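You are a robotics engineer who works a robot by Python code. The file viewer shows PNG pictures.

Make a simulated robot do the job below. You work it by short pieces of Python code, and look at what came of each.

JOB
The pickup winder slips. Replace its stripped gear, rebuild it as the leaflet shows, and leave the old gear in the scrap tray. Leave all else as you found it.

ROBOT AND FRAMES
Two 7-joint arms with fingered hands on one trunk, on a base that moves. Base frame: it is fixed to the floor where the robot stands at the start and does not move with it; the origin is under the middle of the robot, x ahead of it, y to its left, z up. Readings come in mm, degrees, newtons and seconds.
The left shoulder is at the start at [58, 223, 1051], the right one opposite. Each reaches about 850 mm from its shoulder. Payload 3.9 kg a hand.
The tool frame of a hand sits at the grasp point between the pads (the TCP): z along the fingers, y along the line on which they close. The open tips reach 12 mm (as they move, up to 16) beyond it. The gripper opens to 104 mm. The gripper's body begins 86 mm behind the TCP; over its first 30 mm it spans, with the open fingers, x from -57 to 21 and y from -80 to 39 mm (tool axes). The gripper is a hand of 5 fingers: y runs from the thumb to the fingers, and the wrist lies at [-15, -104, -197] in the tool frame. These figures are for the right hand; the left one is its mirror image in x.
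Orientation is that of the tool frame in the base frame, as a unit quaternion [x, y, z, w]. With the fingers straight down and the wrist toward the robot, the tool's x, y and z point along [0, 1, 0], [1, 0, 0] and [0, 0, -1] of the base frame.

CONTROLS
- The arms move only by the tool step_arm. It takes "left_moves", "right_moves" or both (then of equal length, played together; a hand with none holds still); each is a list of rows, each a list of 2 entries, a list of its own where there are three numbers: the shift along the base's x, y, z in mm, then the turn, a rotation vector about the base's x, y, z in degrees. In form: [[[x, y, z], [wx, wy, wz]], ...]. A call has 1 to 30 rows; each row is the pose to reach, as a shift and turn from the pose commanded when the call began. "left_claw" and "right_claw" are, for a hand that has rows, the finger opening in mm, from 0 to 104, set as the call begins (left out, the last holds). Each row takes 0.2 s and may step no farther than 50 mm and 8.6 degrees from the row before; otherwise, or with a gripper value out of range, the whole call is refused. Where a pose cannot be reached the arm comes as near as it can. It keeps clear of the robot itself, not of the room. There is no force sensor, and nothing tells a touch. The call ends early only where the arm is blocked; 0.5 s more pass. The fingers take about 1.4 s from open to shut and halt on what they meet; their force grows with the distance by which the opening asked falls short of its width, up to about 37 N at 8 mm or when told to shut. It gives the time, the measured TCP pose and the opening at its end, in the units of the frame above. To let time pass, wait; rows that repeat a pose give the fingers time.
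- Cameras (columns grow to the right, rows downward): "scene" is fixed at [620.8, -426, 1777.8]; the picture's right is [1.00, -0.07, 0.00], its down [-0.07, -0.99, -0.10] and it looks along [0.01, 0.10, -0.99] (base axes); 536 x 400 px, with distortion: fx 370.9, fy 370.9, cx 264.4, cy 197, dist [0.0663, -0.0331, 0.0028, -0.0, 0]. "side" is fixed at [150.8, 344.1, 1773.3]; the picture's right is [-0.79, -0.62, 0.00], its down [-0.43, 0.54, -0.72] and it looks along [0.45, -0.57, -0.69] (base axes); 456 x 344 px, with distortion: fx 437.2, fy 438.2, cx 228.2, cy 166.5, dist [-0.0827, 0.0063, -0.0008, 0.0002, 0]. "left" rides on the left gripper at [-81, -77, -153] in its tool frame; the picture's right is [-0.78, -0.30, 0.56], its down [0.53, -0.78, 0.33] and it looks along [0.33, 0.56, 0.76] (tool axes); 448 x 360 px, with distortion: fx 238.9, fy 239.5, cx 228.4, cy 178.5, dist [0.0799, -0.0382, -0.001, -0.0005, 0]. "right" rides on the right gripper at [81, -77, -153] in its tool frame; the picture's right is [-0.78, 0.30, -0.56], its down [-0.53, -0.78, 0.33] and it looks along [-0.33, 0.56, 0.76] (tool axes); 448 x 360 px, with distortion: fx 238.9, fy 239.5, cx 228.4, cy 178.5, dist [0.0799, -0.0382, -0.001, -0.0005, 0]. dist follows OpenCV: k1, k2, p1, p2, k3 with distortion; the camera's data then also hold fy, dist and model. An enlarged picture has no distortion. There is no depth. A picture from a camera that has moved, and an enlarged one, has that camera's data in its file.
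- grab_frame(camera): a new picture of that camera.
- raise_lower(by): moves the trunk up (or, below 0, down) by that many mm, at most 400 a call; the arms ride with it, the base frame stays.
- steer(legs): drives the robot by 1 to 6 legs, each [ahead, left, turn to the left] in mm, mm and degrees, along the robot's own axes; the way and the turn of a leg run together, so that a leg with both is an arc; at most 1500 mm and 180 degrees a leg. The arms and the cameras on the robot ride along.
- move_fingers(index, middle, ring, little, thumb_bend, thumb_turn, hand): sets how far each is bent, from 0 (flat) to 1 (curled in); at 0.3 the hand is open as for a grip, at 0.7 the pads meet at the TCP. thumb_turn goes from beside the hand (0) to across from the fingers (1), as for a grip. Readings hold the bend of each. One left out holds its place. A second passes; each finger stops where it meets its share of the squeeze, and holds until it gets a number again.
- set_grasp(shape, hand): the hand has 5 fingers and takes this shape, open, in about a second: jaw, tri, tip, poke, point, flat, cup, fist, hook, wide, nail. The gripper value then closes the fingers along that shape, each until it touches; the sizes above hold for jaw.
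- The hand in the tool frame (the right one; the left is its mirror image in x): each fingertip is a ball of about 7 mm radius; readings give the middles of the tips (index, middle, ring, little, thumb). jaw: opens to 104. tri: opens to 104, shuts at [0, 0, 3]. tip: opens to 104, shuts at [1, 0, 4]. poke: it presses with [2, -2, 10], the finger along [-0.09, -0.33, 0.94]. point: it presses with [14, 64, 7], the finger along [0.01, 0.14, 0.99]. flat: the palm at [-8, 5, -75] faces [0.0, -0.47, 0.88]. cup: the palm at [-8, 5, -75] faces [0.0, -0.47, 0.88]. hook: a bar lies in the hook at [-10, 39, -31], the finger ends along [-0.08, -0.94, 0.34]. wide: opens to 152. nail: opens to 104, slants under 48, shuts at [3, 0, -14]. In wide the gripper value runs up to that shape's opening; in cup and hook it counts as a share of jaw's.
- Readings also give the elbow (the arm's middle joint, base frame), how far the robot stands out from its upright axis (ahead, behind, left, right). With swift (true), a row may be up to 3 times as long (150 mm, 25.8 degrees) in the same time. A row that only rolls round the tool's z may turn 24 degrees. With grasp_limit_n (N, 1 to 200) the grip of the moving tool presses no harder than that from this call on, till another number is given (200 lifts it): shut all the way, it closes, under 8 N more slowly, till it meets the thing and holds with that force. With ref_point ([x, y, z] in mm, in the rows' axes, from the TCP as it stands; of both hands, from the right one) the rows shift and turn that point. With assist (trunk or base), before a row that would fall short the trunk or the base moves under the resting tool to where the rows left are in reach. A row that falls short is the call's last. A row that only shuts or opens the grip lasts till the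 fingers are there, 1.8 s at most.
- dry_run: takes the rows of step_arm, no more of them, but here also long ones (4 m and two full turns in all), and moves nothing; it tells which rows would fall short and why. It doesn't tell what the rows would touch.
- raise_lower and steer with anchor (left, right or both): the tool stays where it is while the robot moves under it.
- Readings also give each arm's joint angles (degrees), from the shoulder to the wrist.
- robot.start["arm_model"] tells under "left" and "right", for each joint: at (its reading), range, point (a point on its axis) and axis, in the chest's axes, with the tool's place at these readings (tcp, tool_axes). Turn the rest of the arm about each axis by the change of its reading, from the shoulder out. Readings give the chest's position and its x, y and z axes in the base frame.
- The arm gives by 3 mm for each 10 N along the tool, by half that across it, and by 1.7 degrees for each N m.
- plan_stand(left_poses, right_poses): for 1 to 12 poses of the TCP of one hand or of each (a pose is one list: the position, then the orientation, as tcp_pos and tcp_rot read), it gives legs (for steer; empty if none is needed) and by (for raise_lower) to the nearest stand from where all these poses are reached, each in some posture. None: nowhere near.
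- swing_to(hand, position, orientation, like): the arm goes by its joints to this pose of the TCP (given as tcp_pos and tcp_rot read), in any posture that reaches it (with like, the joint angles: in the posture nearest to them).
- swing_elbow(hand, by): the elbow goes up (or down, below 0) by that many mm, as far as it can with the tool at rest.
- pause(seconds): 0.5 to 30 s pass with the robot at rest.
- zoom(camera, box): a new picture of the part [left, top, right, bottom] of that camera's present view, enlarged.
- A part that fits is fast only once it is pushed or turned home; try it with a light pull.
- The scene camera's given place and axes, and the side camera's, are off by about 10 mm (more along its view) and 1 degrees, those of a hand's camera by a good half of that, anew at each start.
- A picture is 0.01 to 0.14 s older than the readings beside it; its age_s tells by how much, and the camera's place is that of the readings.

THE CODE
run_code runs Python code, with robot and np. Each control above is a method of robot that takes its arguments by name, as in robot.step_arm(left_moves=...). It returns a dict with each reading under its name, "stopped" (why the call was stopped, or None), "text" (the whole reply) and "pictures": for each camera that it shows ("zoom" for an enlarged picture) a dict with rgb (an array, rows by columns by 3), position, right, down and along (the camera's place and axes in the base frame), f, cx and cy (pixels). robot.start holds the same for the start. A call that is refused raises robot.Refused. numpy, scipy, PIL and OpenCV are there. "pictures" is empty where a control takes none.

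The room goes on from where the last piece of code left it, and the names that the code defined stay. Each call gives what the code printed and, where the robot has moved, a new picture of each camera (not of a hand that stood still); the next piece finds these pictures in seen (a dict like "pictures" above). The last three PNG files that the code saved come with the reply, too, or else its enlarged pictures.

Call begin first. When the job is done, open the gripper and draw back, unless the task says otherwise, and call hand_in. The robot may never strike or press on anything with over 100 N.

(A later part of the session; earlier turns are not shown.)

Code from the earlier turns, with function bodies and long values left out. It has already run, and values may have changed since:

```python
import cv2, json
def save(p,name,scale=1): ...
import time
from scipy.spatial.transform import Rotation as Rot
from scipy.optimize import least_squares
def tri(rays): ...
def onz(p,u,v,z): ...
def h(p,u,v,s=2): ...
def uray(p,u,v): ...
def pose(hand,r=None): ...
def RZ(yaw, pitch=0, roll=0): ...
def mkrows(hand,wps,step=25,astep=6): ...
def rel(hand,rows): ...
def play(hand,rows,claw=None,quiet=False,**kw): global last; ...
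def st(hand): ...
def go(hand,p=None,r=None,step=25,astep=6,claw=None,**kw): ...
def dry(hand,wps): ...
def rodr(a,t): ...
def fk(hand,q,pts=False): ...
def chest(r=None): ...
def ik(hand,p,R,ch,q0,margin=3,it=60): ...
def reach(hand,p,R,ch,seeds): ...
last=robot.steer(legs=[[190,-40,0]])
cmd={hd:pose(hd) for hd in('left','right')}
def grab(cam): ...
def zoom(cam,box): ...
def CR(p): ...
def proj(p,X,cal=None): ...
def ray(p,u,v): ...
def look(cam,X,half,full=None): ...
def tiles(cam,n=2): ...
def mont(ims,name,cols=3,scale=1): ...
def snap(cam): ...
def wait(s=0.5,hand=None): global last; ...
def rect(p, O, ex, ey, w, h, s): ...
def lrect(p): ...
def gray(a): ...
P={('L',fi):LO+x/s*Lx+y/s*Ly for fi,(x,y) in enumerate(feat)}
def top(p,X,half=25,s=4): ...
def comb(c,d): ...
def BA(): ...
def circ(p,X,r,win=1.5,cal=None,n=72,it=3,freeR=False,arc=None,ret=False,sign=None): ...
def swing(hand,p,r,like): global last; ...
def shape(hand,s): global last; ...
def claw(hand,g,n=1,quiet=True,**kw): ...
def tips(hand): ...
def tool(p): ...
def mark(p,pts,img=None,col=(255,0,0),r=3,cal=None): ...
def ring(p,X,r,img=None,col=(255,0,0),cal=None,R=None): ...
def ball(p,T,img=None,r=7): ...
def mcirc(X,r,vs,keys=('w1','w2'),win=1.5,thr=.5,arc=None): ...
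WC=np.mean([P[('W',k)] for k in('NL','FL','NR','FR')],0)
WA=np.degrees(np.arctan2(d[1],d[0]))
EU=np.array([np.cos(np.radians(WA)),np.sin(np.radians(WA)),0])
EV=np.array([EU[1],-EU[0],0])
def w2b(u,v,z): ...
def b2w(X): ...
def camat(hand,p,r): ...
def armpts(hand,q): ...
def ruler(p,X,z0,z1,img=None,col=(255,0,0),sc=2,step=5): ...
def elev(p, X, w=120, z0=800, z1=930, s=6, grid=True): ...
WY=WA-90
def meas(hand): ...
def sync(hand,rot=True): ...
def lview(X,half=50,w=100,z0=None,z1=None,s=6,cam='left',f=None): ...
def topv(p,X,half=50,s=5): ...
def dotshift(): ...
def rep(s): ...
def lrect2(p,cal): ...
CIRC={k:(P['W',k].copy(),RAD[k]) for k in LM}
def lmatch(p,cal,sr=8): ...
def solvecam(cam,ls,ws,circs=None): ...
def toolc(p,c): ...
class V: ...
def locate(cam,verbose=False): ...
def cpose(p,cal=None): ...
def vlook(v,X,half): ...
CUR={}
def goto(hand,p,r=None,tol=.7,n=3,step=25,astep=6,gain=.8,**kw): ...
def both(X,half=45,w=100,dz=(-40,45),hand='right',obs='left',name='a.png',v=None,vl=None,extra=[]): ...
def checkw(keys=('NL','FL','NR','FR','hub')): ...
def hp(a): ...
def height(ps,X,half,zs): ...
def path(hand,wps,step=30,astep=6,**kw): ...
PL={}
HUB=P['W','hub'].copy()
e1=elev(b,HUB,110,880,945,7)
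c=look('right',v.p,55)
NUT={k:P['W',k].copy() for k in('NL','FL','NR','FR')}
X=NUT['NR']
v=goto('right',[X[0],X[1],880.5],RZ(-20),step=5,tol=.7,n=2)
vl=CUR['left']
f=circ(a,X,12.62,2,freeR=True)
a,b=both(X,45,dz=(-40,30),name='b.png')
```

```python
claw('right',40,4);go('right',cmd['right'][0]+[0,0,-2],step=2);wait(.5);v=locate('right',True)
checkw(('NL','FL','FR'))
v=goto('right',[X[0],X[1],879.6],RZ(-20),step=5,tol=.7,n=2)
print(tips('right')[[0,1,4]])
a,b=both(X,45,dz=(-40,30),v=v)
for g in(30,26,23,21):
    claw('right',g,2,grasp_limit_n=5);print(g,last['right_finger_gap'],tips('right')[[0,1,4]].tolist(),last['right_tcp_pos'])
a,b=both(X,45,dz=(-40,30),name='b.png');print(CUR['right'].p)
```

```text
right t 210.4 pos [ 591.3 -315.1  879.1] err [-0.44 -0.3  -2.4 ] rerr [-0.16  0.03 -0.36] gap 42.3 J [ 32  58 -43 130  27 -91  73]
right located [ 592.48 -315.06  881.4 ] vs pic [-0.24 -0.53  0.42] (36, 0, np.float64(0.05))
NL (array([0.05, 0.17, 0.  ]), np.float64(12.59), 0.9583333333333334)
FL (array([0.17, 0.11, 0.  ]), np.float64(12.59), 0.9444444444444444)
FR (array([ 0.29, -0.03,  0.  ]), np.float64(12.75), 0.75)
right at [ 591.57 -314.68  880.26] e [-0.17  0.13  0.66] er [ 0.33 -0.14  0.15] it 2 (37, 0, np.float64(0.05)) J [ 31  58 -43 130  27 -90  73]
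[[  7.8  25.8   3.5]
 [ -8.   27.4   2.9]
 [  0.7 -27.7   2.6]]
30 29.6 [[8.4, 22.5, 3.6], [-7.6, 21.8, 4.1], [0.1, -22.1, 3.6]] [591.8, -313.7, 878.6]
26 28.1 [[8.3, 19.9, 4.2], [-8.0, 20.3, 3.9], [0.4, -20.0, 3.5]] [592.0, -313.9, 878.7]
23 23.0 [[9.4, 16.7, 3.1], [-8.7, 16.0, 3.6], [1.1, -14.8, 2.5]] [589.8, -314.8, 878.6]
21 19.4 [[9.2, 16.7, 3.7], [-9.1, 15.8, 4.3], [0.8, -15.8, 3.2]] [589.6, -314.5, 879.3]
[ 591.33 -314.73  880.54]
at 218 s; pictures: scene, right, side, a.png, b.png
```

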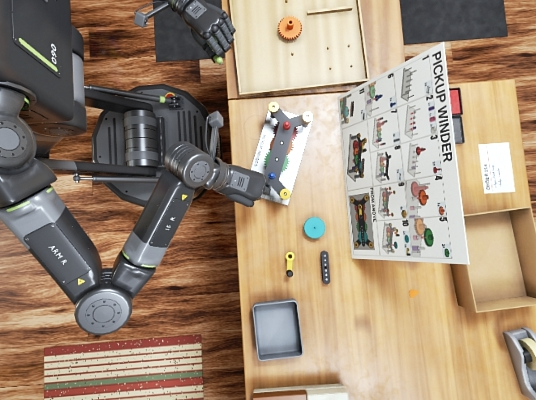

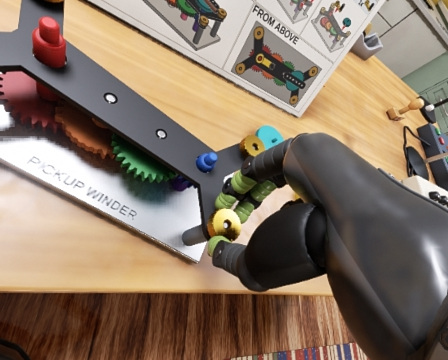

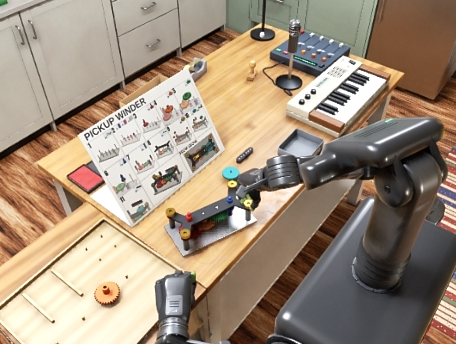

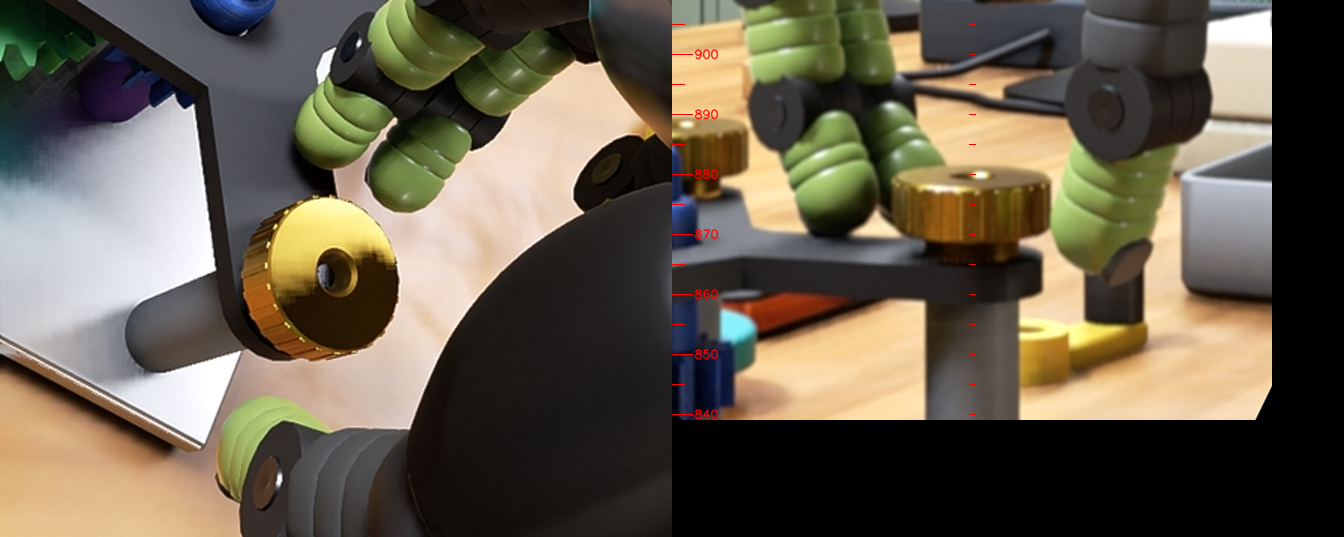

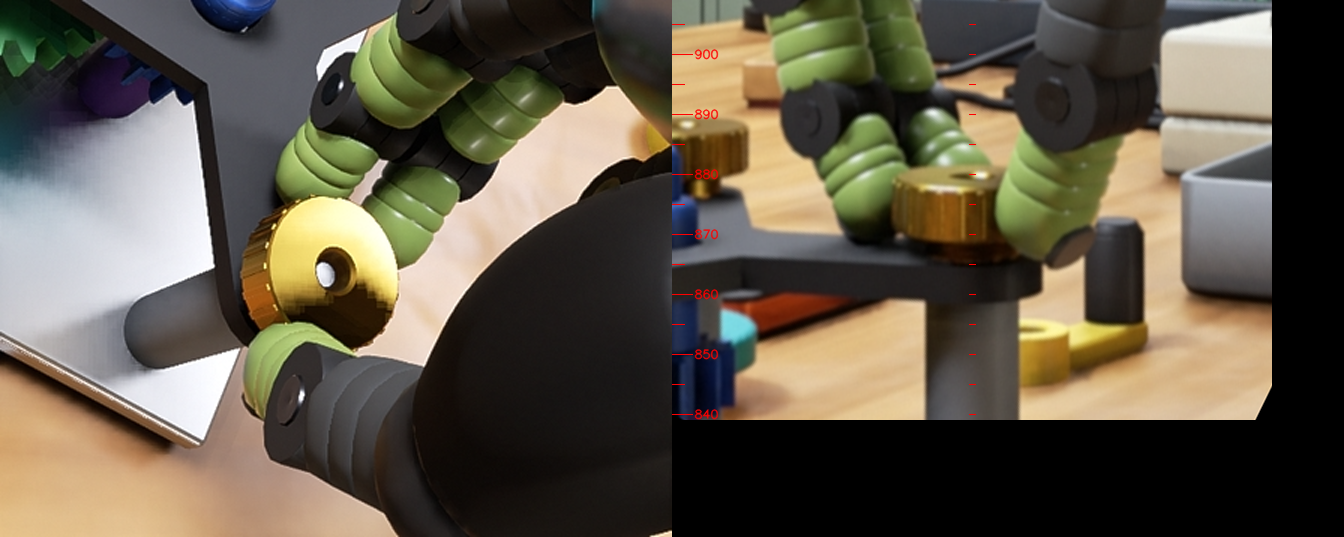

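```python
def turn(hand,ang,C=None,dz=0,astep=10,**kw):
    # turn about the vertical axis through C (tool-frame point), in cmd terms
    p0,r0=cmd[hand];C=np.zeros(3) if C is None else np.array(C,float);c=p0+r0.apply(C)
    n=int(np.ceil(abs(ang)/astep));rows=[]
    for i in range(1,n+1):
        r=Rot.from_euler('z',ang*i/n,degrees=True)*r0;rows.append((c-r.apply(C)+[0,0,dz*i/n],r))
    return play(hand,rows,**kw)
def nutview(X,vl,s=10,w=50):
    b=vlook(vl,[X[0],X[1],875],40);return elev(b,X,w,850,900,s)
vl=CUR['left'];ims=[nutview(X,vl)]
v=CUR['right'];C=v.r.inv().apply([X[0]-v.p[0],X[1]-v.p[1],0]);print(C)
for i in range(3):
    turn('right',20,C,astep=5);print(tips('right')[[0,1,4]].tolist());ims.append(nutview(X,vl))
v=locate('right',True);print(v.r.inv().apply([X[0]-v.p[0],X[1]-v.p[1],0]))
mont(ims,'a.png',4,.8);save(vlook(v,X,35),'b.png',1.5)
```

```text
[ 0.08  0.41 -0.  ]
right t 219.4 pos [ 590.4 -313.8  878.2] err [-1.34  1.15 -1.4 ] rerr [ 0.32 -0.16  0.24] gap 20.3 J [ 30  66 -42 129  36 -71  56]
[[9.0, 17.7, 3.9], [-8.9, 18.4, 3.5], [0.4, -17.9, 2.9]]
right t 220.6 pos [ 590.9 -313.4  877.8] err [-0.89  1.69 -1.8 ] rerr [ 0.38 -0.26  0.11] gap 20.4 J [ 30  71 -43 125  51 -56  32]
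[[8.0, 17.0, 3.7], [-8.9, 18.4, 3.5], [-0.1, -19.1, 2.3]]
right t 221.8 pos [ 591.3 -313.7  876.4] err [-0.59  1.5  -3.2 ] rerr [ 0.01 -0.26  0.46] gap 20.4 J [ 34  72 -45 118  72 -50  -1]
[[8.0, 17.0, 3.7], [-9.1, 18.0, 2.3], [-0.1, -19.1, 2.3]]
right located [ 591.01 -314.26  878.7 ] vs pic [ 0.16 -0.79  0.12] (54, 1, np.float64(0.09))
[-0.88  0.21 -0.  ]
at 222 s; pictures: scene, right, side, a.png, b.png
```

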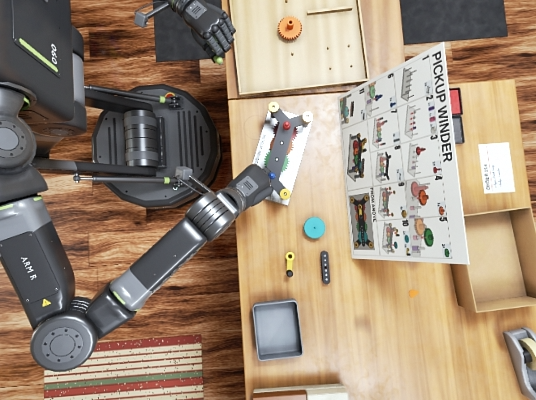

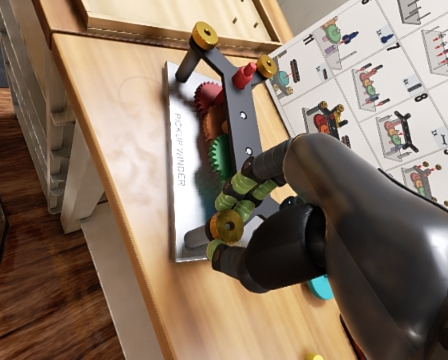

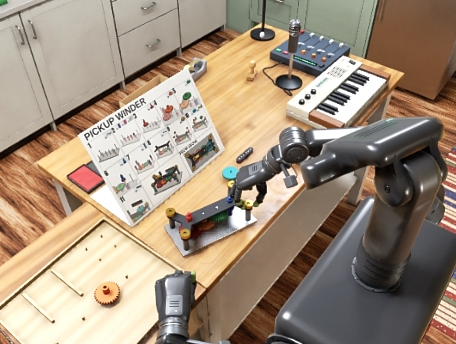

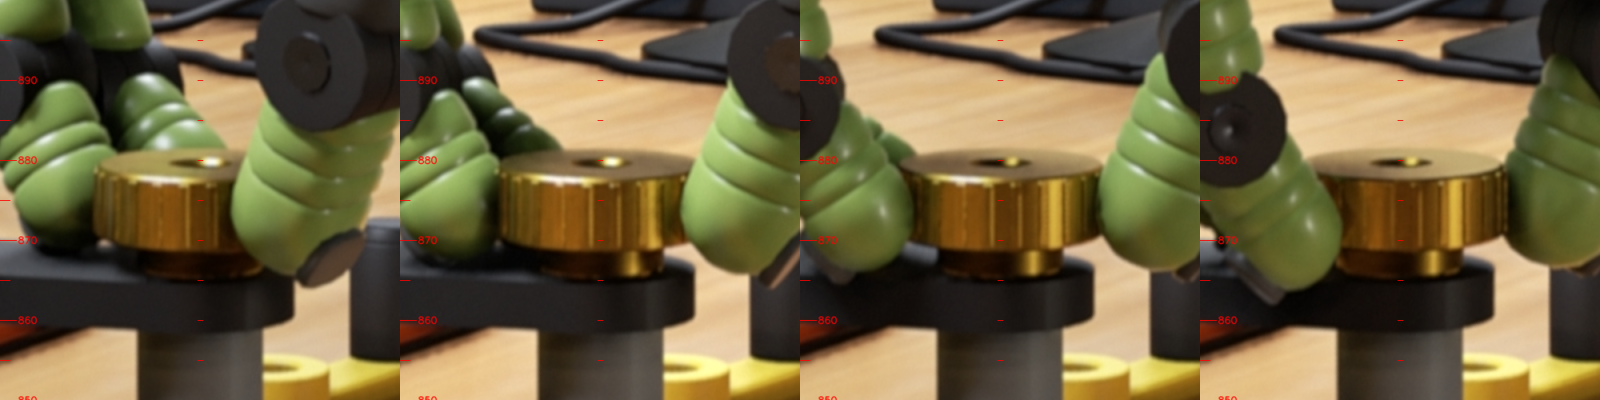

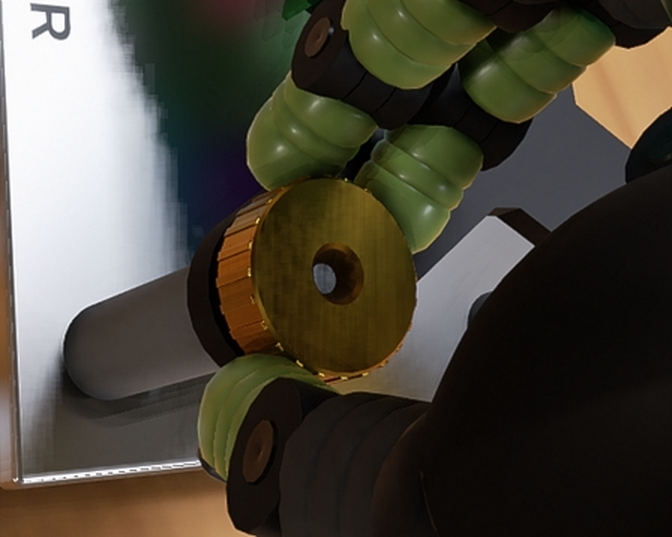

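```python
mont([cv2.resize(i[180:300,60:340],None,fx=3,fy=2,interpolation=cv2.INTER_CUBIC) for i in ims],'a.png',1)
```

```text
at 222 s; pictures: a.png
```

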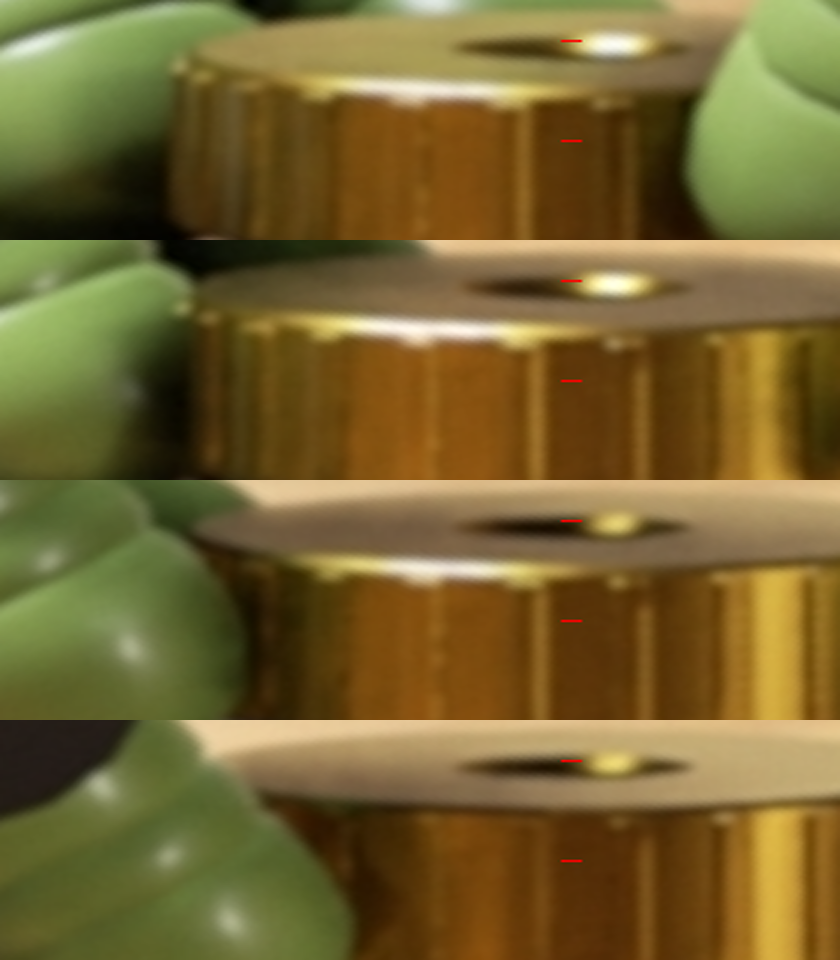

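```python
def strip(i):return cv2.resize(i[150:330,20:480],None,fx=2,fy=1.3,interpolation=cv2.INTER_CUBIC)
ims=[]
for g in(17.5,14):
    claw('right',g,4,grasp_limit_n=14);print(g,last['right_finger_gap'],tips('right')[[0,1,4]].tolist(),last['right_tcp_pos']);ims.append(nutview(X,vl))
for i in range(3):
    turn('right',7.5,C,astep=4);print(tips('right')[[0,1,4]].tolist());ims.append(nutview(X,vl))
v=locate('right',True);print(v.r.inv().apply([X[0]-v.p[0],X[1]-v.p[1],0]))
mont([strip(i) for i in ims],'a.png',1);save(vlook(v,X,35),'b.png',1.5)
```

```text
17.5 15.2 [[9.3, 15.4, 4.0], [-8.4, 15.3, 4.1], [0.5, -14.9, 3.0]] [591.0, -314.5, 878.3]
14 16.4 [[8.5, 14.3, 4.1], [-9.9, 14.2, 4.2], [0.1, -14.3, 2.0]] [590.5, -313.5, 878.1]
right t 225.5 pos [ 591.4 -313.8  878.3] err [-0.53  1.43 -1.3 ] rerr [0.3  0.13 0.19] gap 11.6 J [ 35  72 -45 115  80 -51 -14]
[[8.5, 14.3, 4.1], [-8.9, 14.0, 3.5], [-0.5, -15.0, 3.3]]
right t 226.4 pos [ 592.1 -314.6  879. ] err [ 0.12  0.66 -0.6 ] rerr [0.03 0.47 0.09] gap 10.3 J [ 38  70 -47 112  87 -54 -25]
[[10.0, 14.2, 5.2], [-7.2, 14.4, 4.5], [-1.1, -16.1, 3.7]]
right t 227.3 pos [ 591.7 -313.3  878.6] err [-0.33  1.97 -1.  ] rerr [0.02 0.58 0.43] gap 11.8 J [ 39  69 -46 109  93 -58 -36]
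[[9.0, 13.7, 4.0], [-9.6, 14.0, 4.3], [0.1, -15.7, 4.1]]
right located [ 591.49 -312.6   880.1 ] vs pic [ 0.7  -0.59 -0.14] (17, 0, np.float64(0.1))
[-1.23 -1.85 -0.  ]
at 227 s; pictures: scene, right, side, a.png, b.png
```

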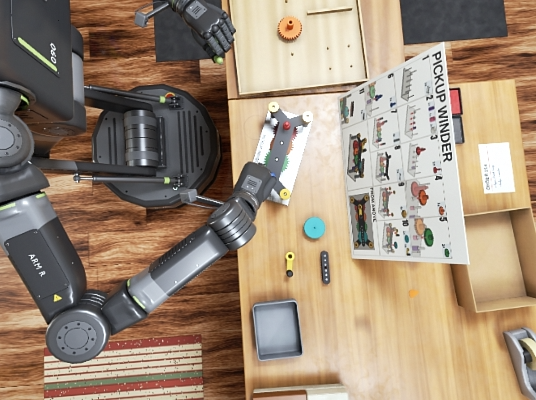

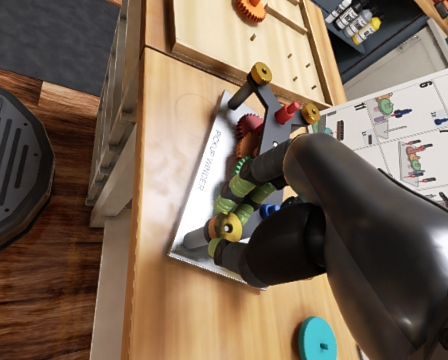

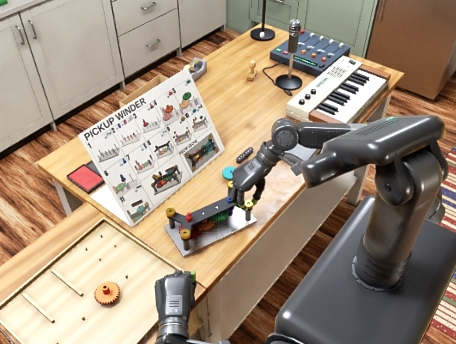

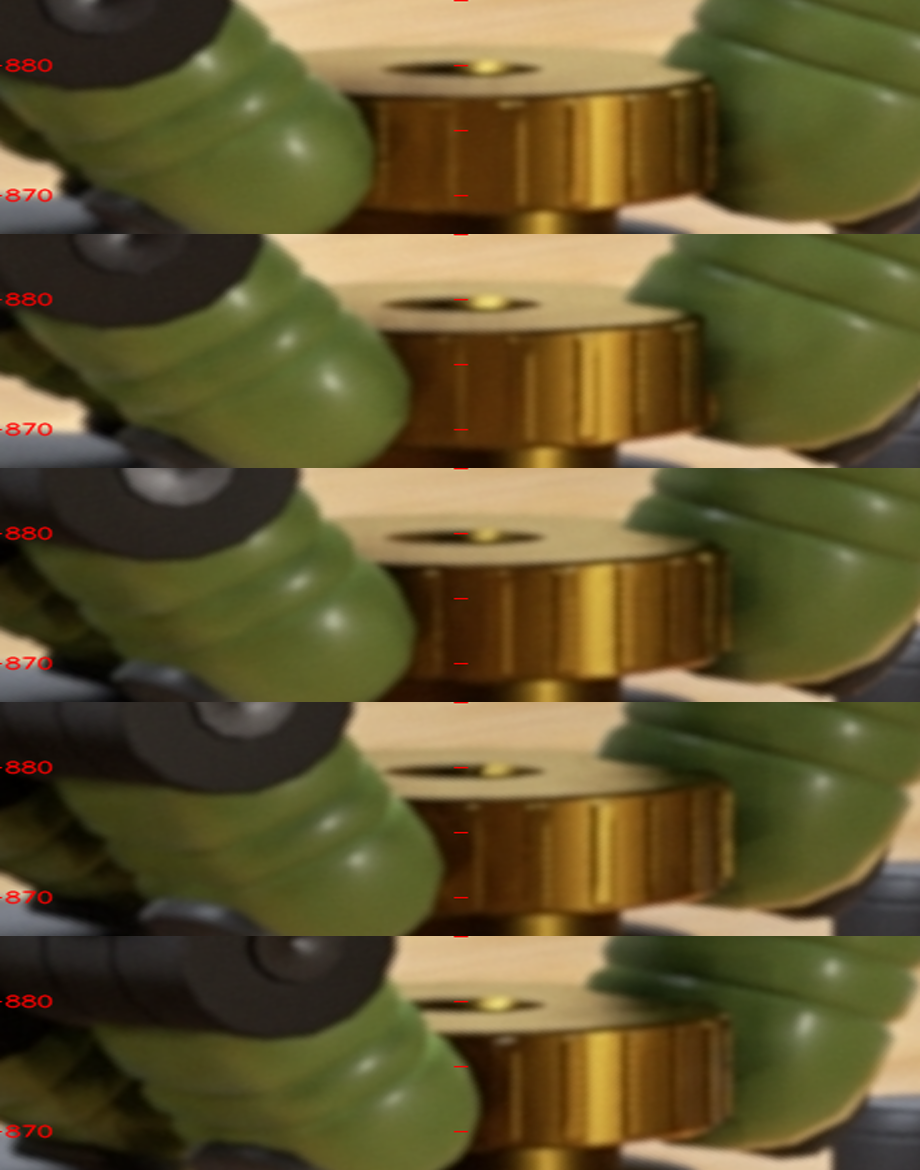

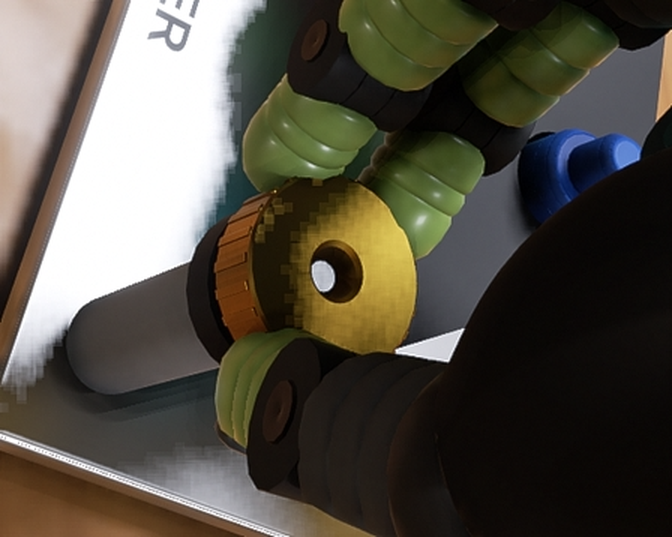

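```python
def yaw(hand):
    y=cmd[hand][1].apply([0,1,0]);return np.degrees(np.arctan2(y[1],y[0]))
claw('right',14,2,grasp_limit_n=8)
turn('right',100-yaw('right'),[0,0,0],astep=6);print(tips('right')[[0,1,4]].tolist())
claw('right',34,3)
go('right',cmd['right'][0]+[0,0,4],quiet=True);turn('right',-120,astep=12)
v=locate('right',True);vl=locate('left',True)
def nutz(X,v,vl,show=False):
    # height of a nut's top from the hand camera, its axis being known
    a=vlook(v,X,35);best=None
    for z0 in(X[2],X[2]+2,X[2]+4):
        f=circ(a,[X[0],X[1],z0],12.62,2,freeR=True)
        if f and abs(f[1]-12.62)<.35 and (best is None or f[2]>best[2]):best=f
    if best is None:return None
    o=cpose(a)[0];d=best[0]-o;t=((np.array(X[:2])-o[:2])@d[:2])/(d[:2]@d[:2]);Q=o+t*d
    return round(Q[2],2),np.round(Q[:2]-X[:2],2).tolist(),round(best[2],2)
print(nutz(X,v,vl))
mont([nutview(X,vl),cv2.resize(vlook(v,X,35)['rgb'],None,fx=1.4,fy=1.4)],'a.png',2)
```

```text
right t 230.1 pos [ 590.4 -313.9  879.7] err [-1.63  1.37  0.1 ] rerr [-0.36  0.2   0.33] gap 12.4 J [ 47  58 -47  94 104 -84 -74]
[[8.6, 13.0, 3.5], [-9.0, 14.0, 4.6], [-1.4, -15.7, 2.5]]
right t 235.3 pos [ 589.9 -314.7  879.6] err [-2.13  0.57 -4.  ] rerr [0.35 0.1  0.05] gap 32.4 J [ 33  59 -46 130  28 -89  75]
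right located [ 590.65 -315.2   881.2 ] vs pic [1.44 0.47 0.88] (36, 0, np.float64(0.05))
left located [561.21 -19.14 900.73] vs pic [ 1.22 -0.41 -0.81] (106, 0, np.float64(0.09))
(np.float64(879.89), [-0.47, -0.21], 0.71)
at 235 s; pictures: scene, right, side, a.png
```

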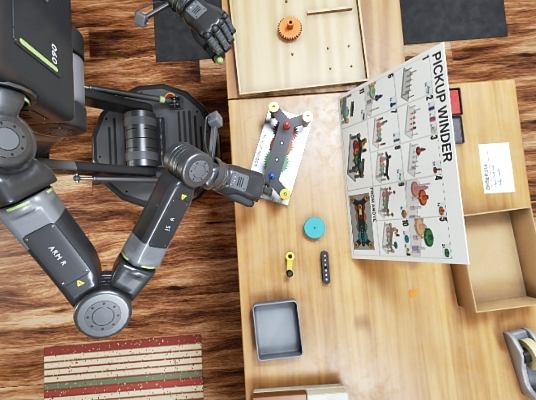

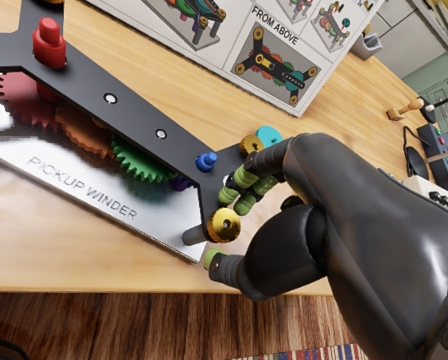

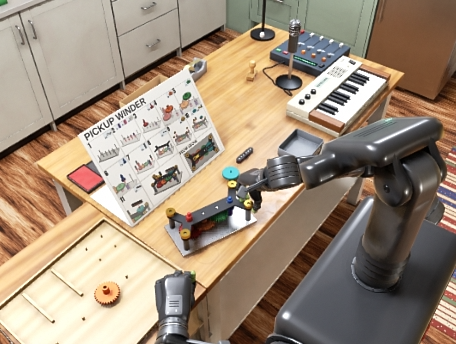

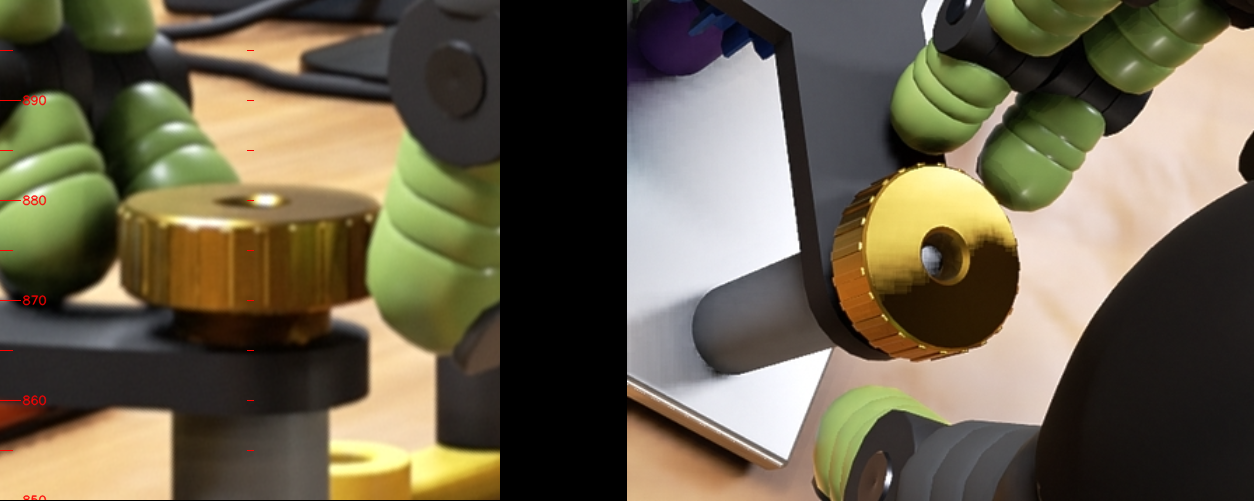

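```python
def stroke(X,ztop,y0,ang,lim=8,dz=0.5,release=True,g=15,tol=.9):
    v=goto('right',[X[0],X[1],ztop],RZ(y0),step=5,astep=12,tol=tol,n=2)
    claw('right',26,1,grasp_limit_n=lim);claw('right',g,3,grasp_limit_n=lim);t1=tips('right')[[0,1,4]]
    turn('right',ang,[0,0,0],dz=dz,astep=8,quiet=True);t2=tips('right')[[0,1,4]]
    print('  tips',t1[:,:2].ravel(),t2[:,:2].ravel(),'err',pose('right')[0]-cmd['right'][0])
    if release:
        claw('right',34,2);go('right',cmd['right'][0]+[0,0,3],quiet=True);turn('right',-ang,astep=14,quiet=True)
    return v
def rollrows(): pass
ims=[nutview(X,vl)]
for i in range(3):
    stroke(X,880+.5*i,-20,120);v=locate('right');vl=locate('left');print(nutz(X,v,vl));ims.append(nutview(X,vl))
mont([i[100:450,50:450] for i in ims],'a.png',4)
```

```text
right at [ 592.4  -314.63  880.55] e [0.66 0.17 0.55] er [-0.02  0.06 -0.01] it 2 (37, 0, np.float64(0.04)) J [ 33  59 -46 130  28 -90  74]
  tips [  7.9  16.4  -9.   12.8   0.7 -13.7] [  8.3  15.9  -9.2  15.2  -1.3 -17.6] err [ 1.56  1.2  -3.1 ]
(np.float64(879.64), [-0.61, -0.26], 0.64)
right at [ 592.34 -314.5   880.15] e [ 0.6   0.31 -0.35] er [ 0.   -0.01 -0.25] it 2 (35, 0, np.float64(0.04)) J [ 35  60 -48 130  28 -90  76]
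  tips [  9.3  13.8  -8.5  13.1  -1.  -14.3] [  9.2  14.   -9.   12.8  -2.4 -13.4] err [ 1.46  0.4  -1.8 ]
(np.float64(879.66), [-0.28, -0.12], 0.67)
right at [ 592.19 -314.95  880.62] e [ 0.44 -0.15 -0.38] er [-0.15  0.25  0.09] it 1 (36, 0, np.float64(0.04)) J [ 36  60 -50 130  29 -89  76]
  tips [  8.9  15.4  -8.8   9.8  -1.9 -13.4] [  8.9  15.4  -8.5  13.7   0.1 -15.8] err [ 0.36  1.8  -2.5 ]
(np.float64(878.21), [-1.1, -0.44], 0.61)
at 276 s; pictures: scene, side, a.png
```

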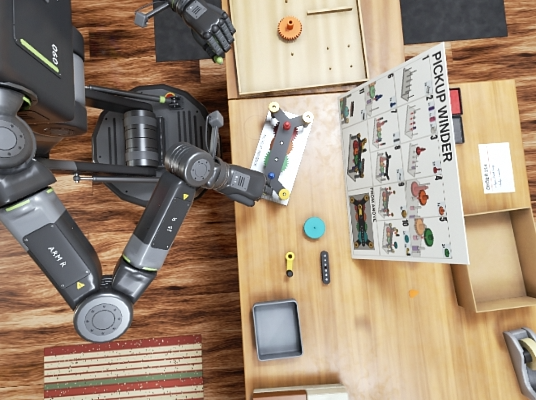

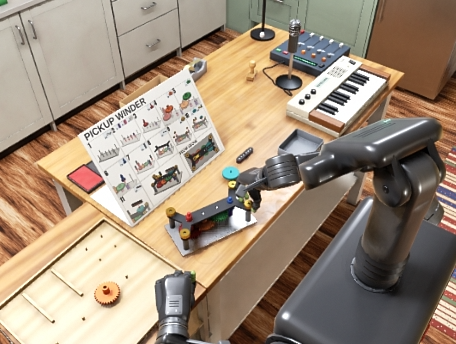

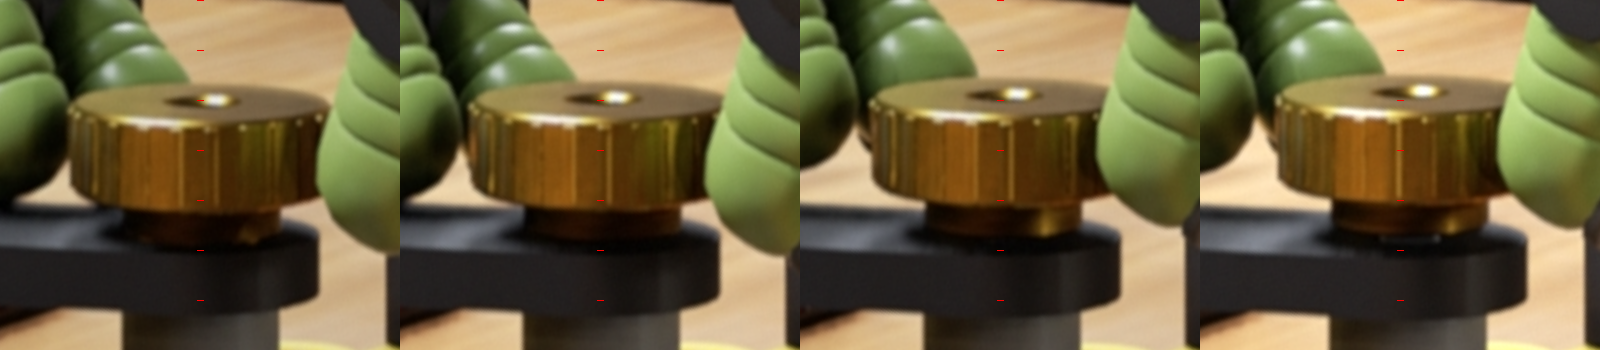

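```python
checkw(('NL','FL','FR'))
f=grab('scene');a=look('scene',w2b(85,0,880),60,f);b=look('scene',w2b(-85,0,880),60,f)
mont([ring(a,P['W','NL'],12.6,ring(a,P['W','FL'],12.6)),ring(b,P['W','FR'],12.6,ring(b,P['W','NR'],12.6))],'a.png',2,1.5)
```

```text
NL (array([1.26, 0.26, 0.  ]), np.float64(12.59), 0.9722222222222222)
FL (array([ 0.87, -1.12,  0.  ]), np.float64(12.6), 0.9583333333333334)
FR (array([-1.87, -0.21,  0.  ]), np.float64(12.8), 0.8055555555555556)
at 276 s; pictures: a.png
```

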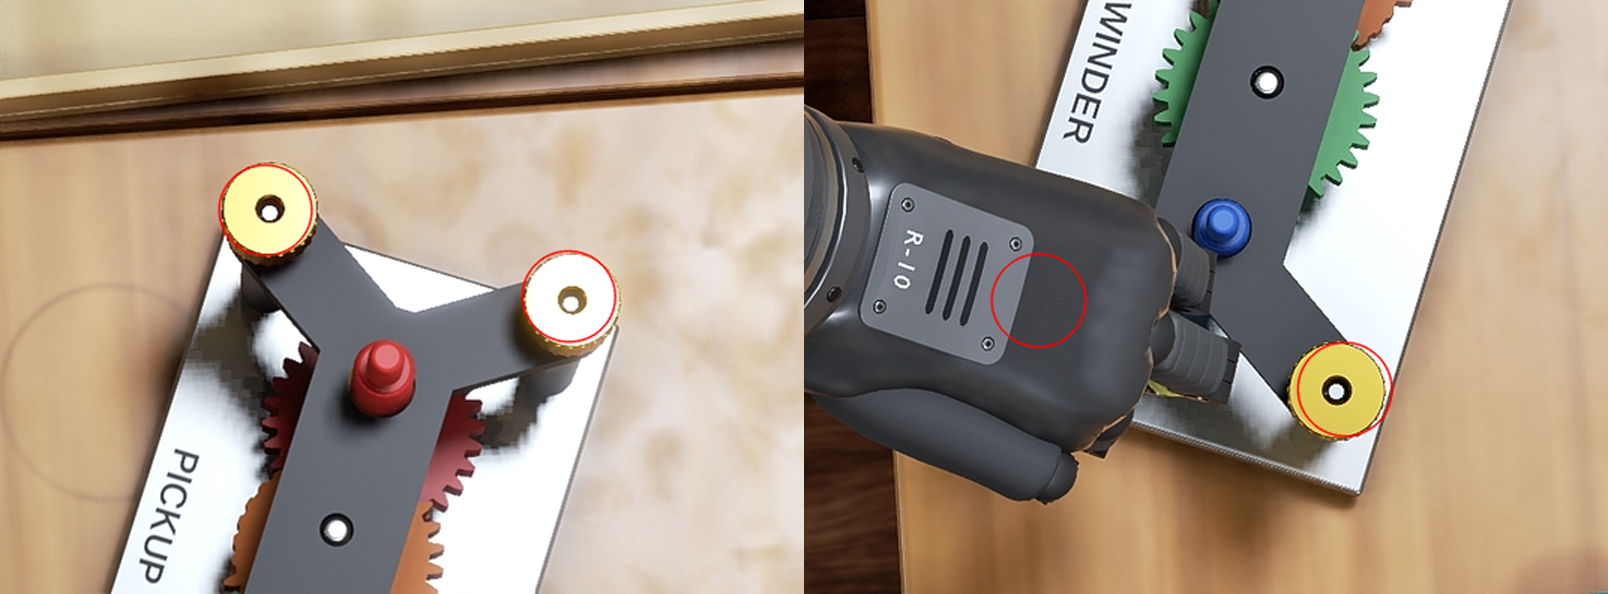

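```python
WC0,WA0=WC.copy(),WA
WL={'NL':[97.76,-42.85,879.7,12.62],'FL':[97.76,42.85,879.7,12.62],'NR':[-97.76,-42.85,880.9,12.62],'FR':[-97.76,42.85,879.7,12.62]}
def setw(c,a):
    global WC,WA,EU,EV,WY,CIRC
    WC=np.array([c[0],c[1],0.]);WA=a;WY=a-90;EU=np.array([np.cos(np.radians(a)),np.sin(np.radians(a)),0]);EV=np.array([EU[1],-EU[0],0])
    CIRC={k:(w2b(*l[:3]),l[3]) for k,l in WL.items() if k not in BUSY}
BUSY={'NR'}
def track(verbose=True,cams=('scene',),win=2.2):
    A=[];B=[];K=[]
    ps={}
    for cam in cams:
        f=grab(cam);ps[cam]=[look(cam,w2b(70,0,875),70,f),look(cam,w2b(-70,0,875),70,f)]
    for cam in cams:
        for k,l in WL.items():
            if k in BUSY:continue
            X=w2b(*l[:3]);c=circ(ps[cam][0 if l[0]>0 else 1],X,l[3],min(win,l[3]*.8),freeR=True)
            if c and c[2]>.65 and abs(c[1]-l[3])<.25:A.append(l[:2]);B.append(c[0][:2]);K.append(k)
    if len(set(K))<2 or np.ptp(np.array(A),axis=0).max()<60:
        if cams==('scene',):return track(verbose,('scene','side'),win)
        print('track: too few',K);return False
    A=np.array(A);B=np.array(B)
    def res(x):
        eu=np.array([np.cos(np.radians(x[2])),np.sin(np.radians(x[2]))]);ev=np.array([eu[1],-eu[0]])
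        return (x[:2]+A[:,:1]*eu+A[:,1:]*ev-B).ravel()
    so=least_squares(res,[WC[0],WC[1],WA],loss='soft_l1',f_scale=.2);setw(so.x[:2],so.x[2])
    if verbose:print('winder',WC[:2]-WC0[:2],round(WA-WA0,2),K,'res',round(np.abs(so.fun).max(),2))
    return True
track()
f=grab('scene');a=look('scene',w2b(0,0,866),60,f);s_=look('side',w2b(0,0,866),60)
for u in(21,-21):
    for r in(2.5,3,3.5):
        c=circ(a,w2b(u,0,865),r,1.2,freeR=True);c2=circ(s_,w2b(u,0,865),r,1.2,freeR=True);print(u,r,b2w(c[0]),c[1:],b2w(c2[0]),c2[1:])
mont([topv(a,w2b(0,0,865),40,7),topv(s_,w2b(0,0,865),40,7)],'a.png',2)
```

```text
winder [-0.35 -0.  ] -0.83 ['NL', 'FL', 'FR'] res 0.08
21 2.5 [ 21.55  -0.18 865.  ] (np.float64(2.88210890270219), 0.9166666666666666) [ 20.56   1.46 865.  ] (np.float64(2.9124773177576007), 0.875)
21 3 [ 21.55  -0.17 865.  ] (np.float64(2.878111844301424), 0.9027777777777778) [ 20.56   1.46 865.  ] (np.float64(2.920442063249256), 0.8888888888888888)
21 3.5 [ 21.55  -0.18 865.  ] (np.float64(2.8825404395388605), 0.9027777777777778) [ 20.56   1.48 865.  ] (np.float64(2.918227892504221), 0.9166666666666666)
-21 2.5 [-20.88  -0.25 865.  ] (np.float64(2.918333043454541), 0.9444444444444444) [-21.82   1.2  865.  ] (np.float64(3.0528004233697983), 0.8194444444444444)
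-21 3 [-20.88  -0.25 865.  ] (np.float64(2.917836970260537), 0.9444444444444444) [-21.82   1.21 865.  ] (np.float64(3.0509675949407695), 0.8194444444444444)
-21 3.5 [-20.87  -0.25 865.  ] (np.float64(2.9110624768597413), 0.9305555555555556) [-21.82   1.22 865.  ] (np.float64(3.0492116956025064), 0.8472222222222222)
at 276 s; pictures: a.png
```

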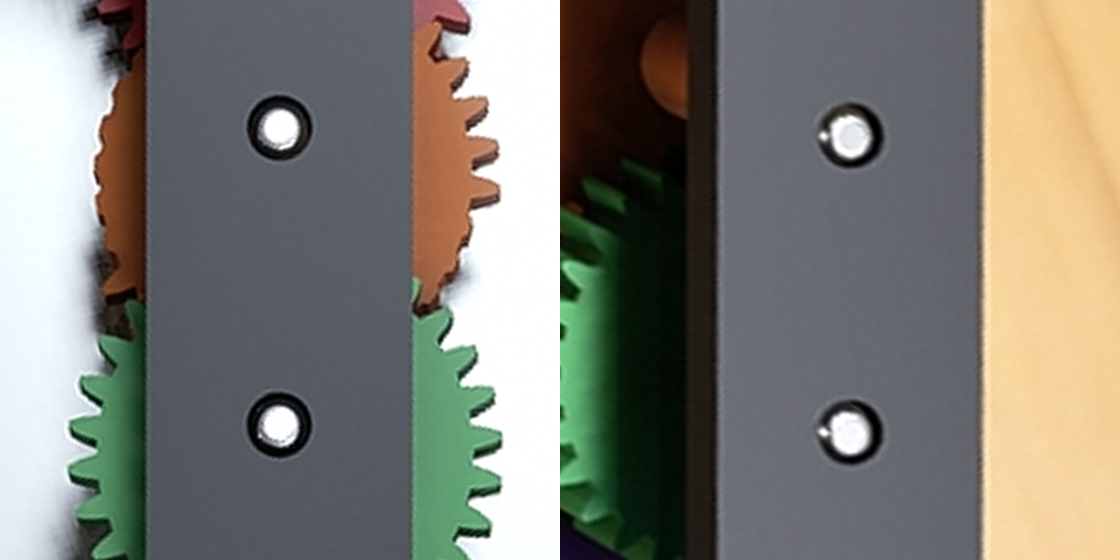

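```python
WL['pO']=[21.2,0,866.8,2.9];WL['pG']=[-21.2,0,866.8,2.9];track()
def NX(k):return w2b(*WL[k][:3])
def nutside(k,s=10):
    X=NX(k);b=look('left',[X[0],X[1],875],40,CUR['left'].f);b['cal']=CUR['left'].c
    return elev(b,X,40,855,895,s)
def stroke(k,y0,ang,lim=5,release=True,g=16,tol=1.0,dz=None,zoff=0.3,n=2):
    X=NX(k);dz=ang/360 if dz is None else dz
    v=goto('right',[X[0],X[1],X[2]+zoff],RZ(y0),step=5,astep=12,tol=tol,n=n)
    claw('right',26,1,grasp_limit_n=lim);claw('right',g,3,grasp_limit_n=lim);t1=tips('right')[[0,1,4]]
    turn('right',ang,[0,0,0],dz=dz,astep=8,quiet=True);t2=tips('right')[[0,1,4]]
    print('  tips',t1[:,:2].ravel(),t2[:,:2].ravel(),'err',pose('right')[0]-cmd['right'][0])
    WL[k][2]+=ang/360
    if release:
        claw('right',34,2);go('right',cmd['right'][0]+[0,0,3],quiet=True);turn('right',-ang,astep=14,quiet=True);track()
ims=[nutside('NR')];t0=time.time()
for i in range(3):
    stroke('NR',-40,160);ims.append(nutside('NR'))
mont(ims,'a.png',4);print(time.time()-t0,WL['NR'])
```

```text
winder [-0.41 -0.03] -0.84 ['NL', 'FL', 'FR', 'pO', 'pG'] res 0.21
right at [ 590.36 -312.81  880.7 ] e [ 0.16  0.86 -0.5 ] er [0.05 0.06 0.24] it 2 (13, 2, np.float64(0.07)) J [  40   52  -52  128   25 -107   92]
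  tips [  8.6  16.6  -8.9  17.   -0.8 -18.3] [  8.9  15.8  -8.8  16.4  -0.8 -18.3] err [ 0.2   0.97 -1.94]
winder [-0.42 -0.04] -0.85 ['NL', 'FL', 'FR', 'pO', 'pG'] res 0.2
right at [ 590.98 -313.24  881.75] e [0.79 0.43 0.11] er [-0.06 -0.07  0.02] it 1 (12, 2, np.float64(0.08)) J [  41   52  -54  128   25 -107   93]
  tips [  9.   17.5  -8.1  16.2   0.3 -18.6] [  7.9  15.5  -9.   15.8   0.3 -18.6] err [-0.49  2.07 -1.99]
winder [-0.42 -0.04] -0.84 ['NL', 'FL', 'FR', 'pO', 'pG'] res 0.19
right at [ 590.39 -313.32  881.75] e [ 0.2   0.35 -0.34] er [ 0.1  -0.02  0.14] it 1 (13, 2, np.float64(0.06)) J [  42   53  -55  128   26 -106   94]
  tips [  8.6  18.2  -9.8  16.8  -0.2 -17.8] [  9.   16.1  -9.8  16.8  -0.2 -17.8] err [ 0.11  0.97 -1.13]
winder [-0.42 -0.03] -0.84 ['NL', 'FL', 'FR', 'pO', 'pG'] res 0.2
182.11234331130981 [-97.76, -42.85, 882.2333333333333, 12.62]
at 320 s; pictures: scene, right, side, a.png
```

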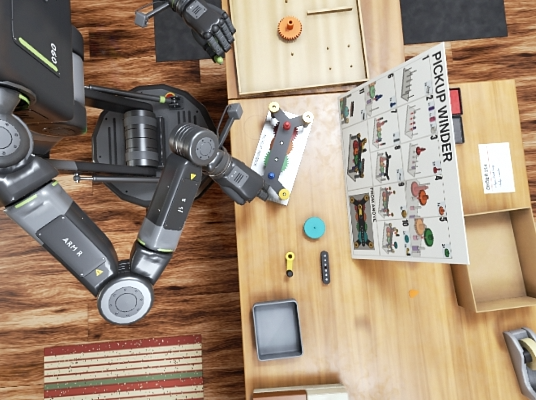

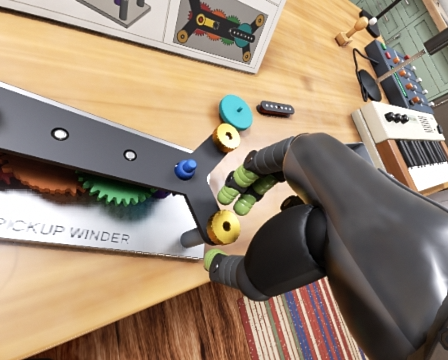

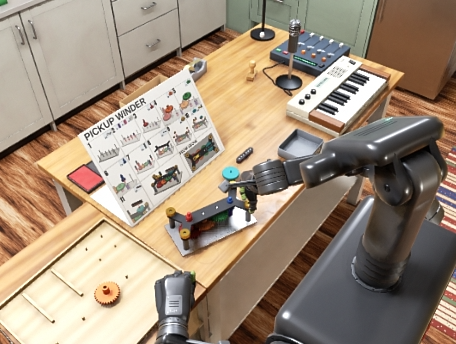

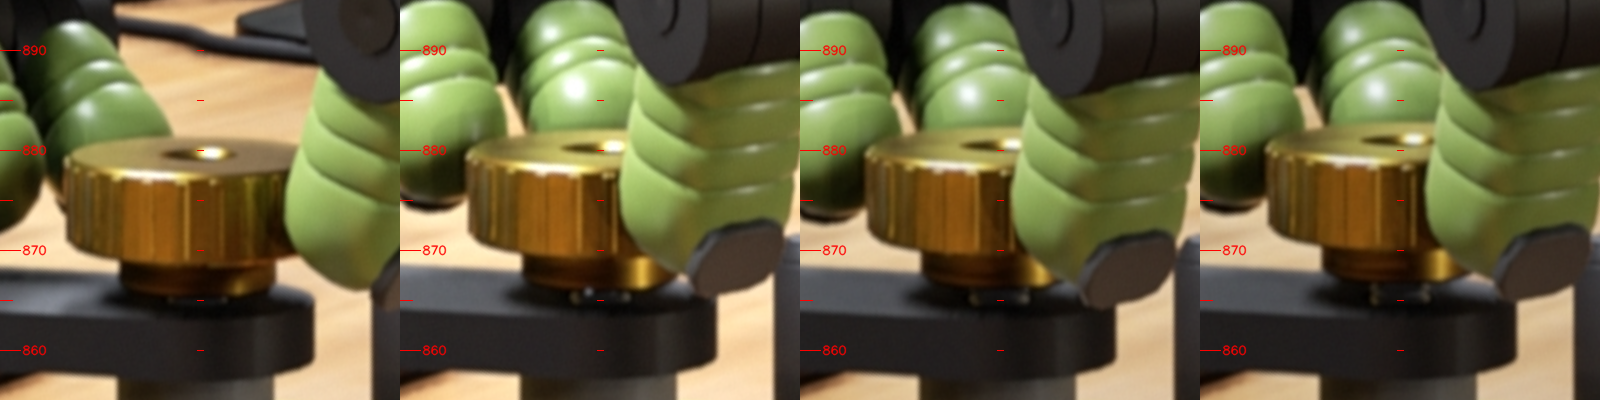

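```python
def gripnut(k,y0,lim=5,g=16,zoff=.3,n=2,tol=1.0):
    X=NX(k);v=goto('right',[X[0],X[1],X[2]+zoff],RZ(y0),step=5,astep=12,tol=tol,n=n)
    claw('right',26,1,grasp_limit_n=lim);claw('right',g,3,grasp_limit_n=lim);return v
gripnut('NR',-40);turn('right',70,dz=.2,astep=8);WL['NR'][2]+=70/360
ims=[nutside('NR')]
go('right',cmd['right'][0]+[0,0,3.5],step=1.5);ims.append(nutside('NR'));print(tips('right')[[0,1,4]])
mont(ims,'a.png',4)
```

```text
right at [ 590.35 -313.57  883.09] e [0.16 0.09 0.55] er [0.11 0.08 0.16] it 2 (13, 2, np.float64(0.09)) J [  44   54  -57  128   27 -106   95]
right t 328.2 pos [ 589.2 -313.1  882.5] err [-0.99  0.56 -0.23] rerr [ 0.04 -0.16 -0.  ] gap 20.5 J [ 44  75 -58 122  61 -48  20]
right t 329.2 pos [ 587.5 -313.3  884.7] err [-2.69  0.36 -1.53] rerr [0.  0.  0.1] gap 20.4 J [ 44  75 -58 123  61 -48  20]
[[  8.5  16.4   3.2]
 [ -9.1  16.9   3.8]
 [ -0.8 -17.1   3.8]]
at 329 s; pictures: scene, right, side, a.png
```

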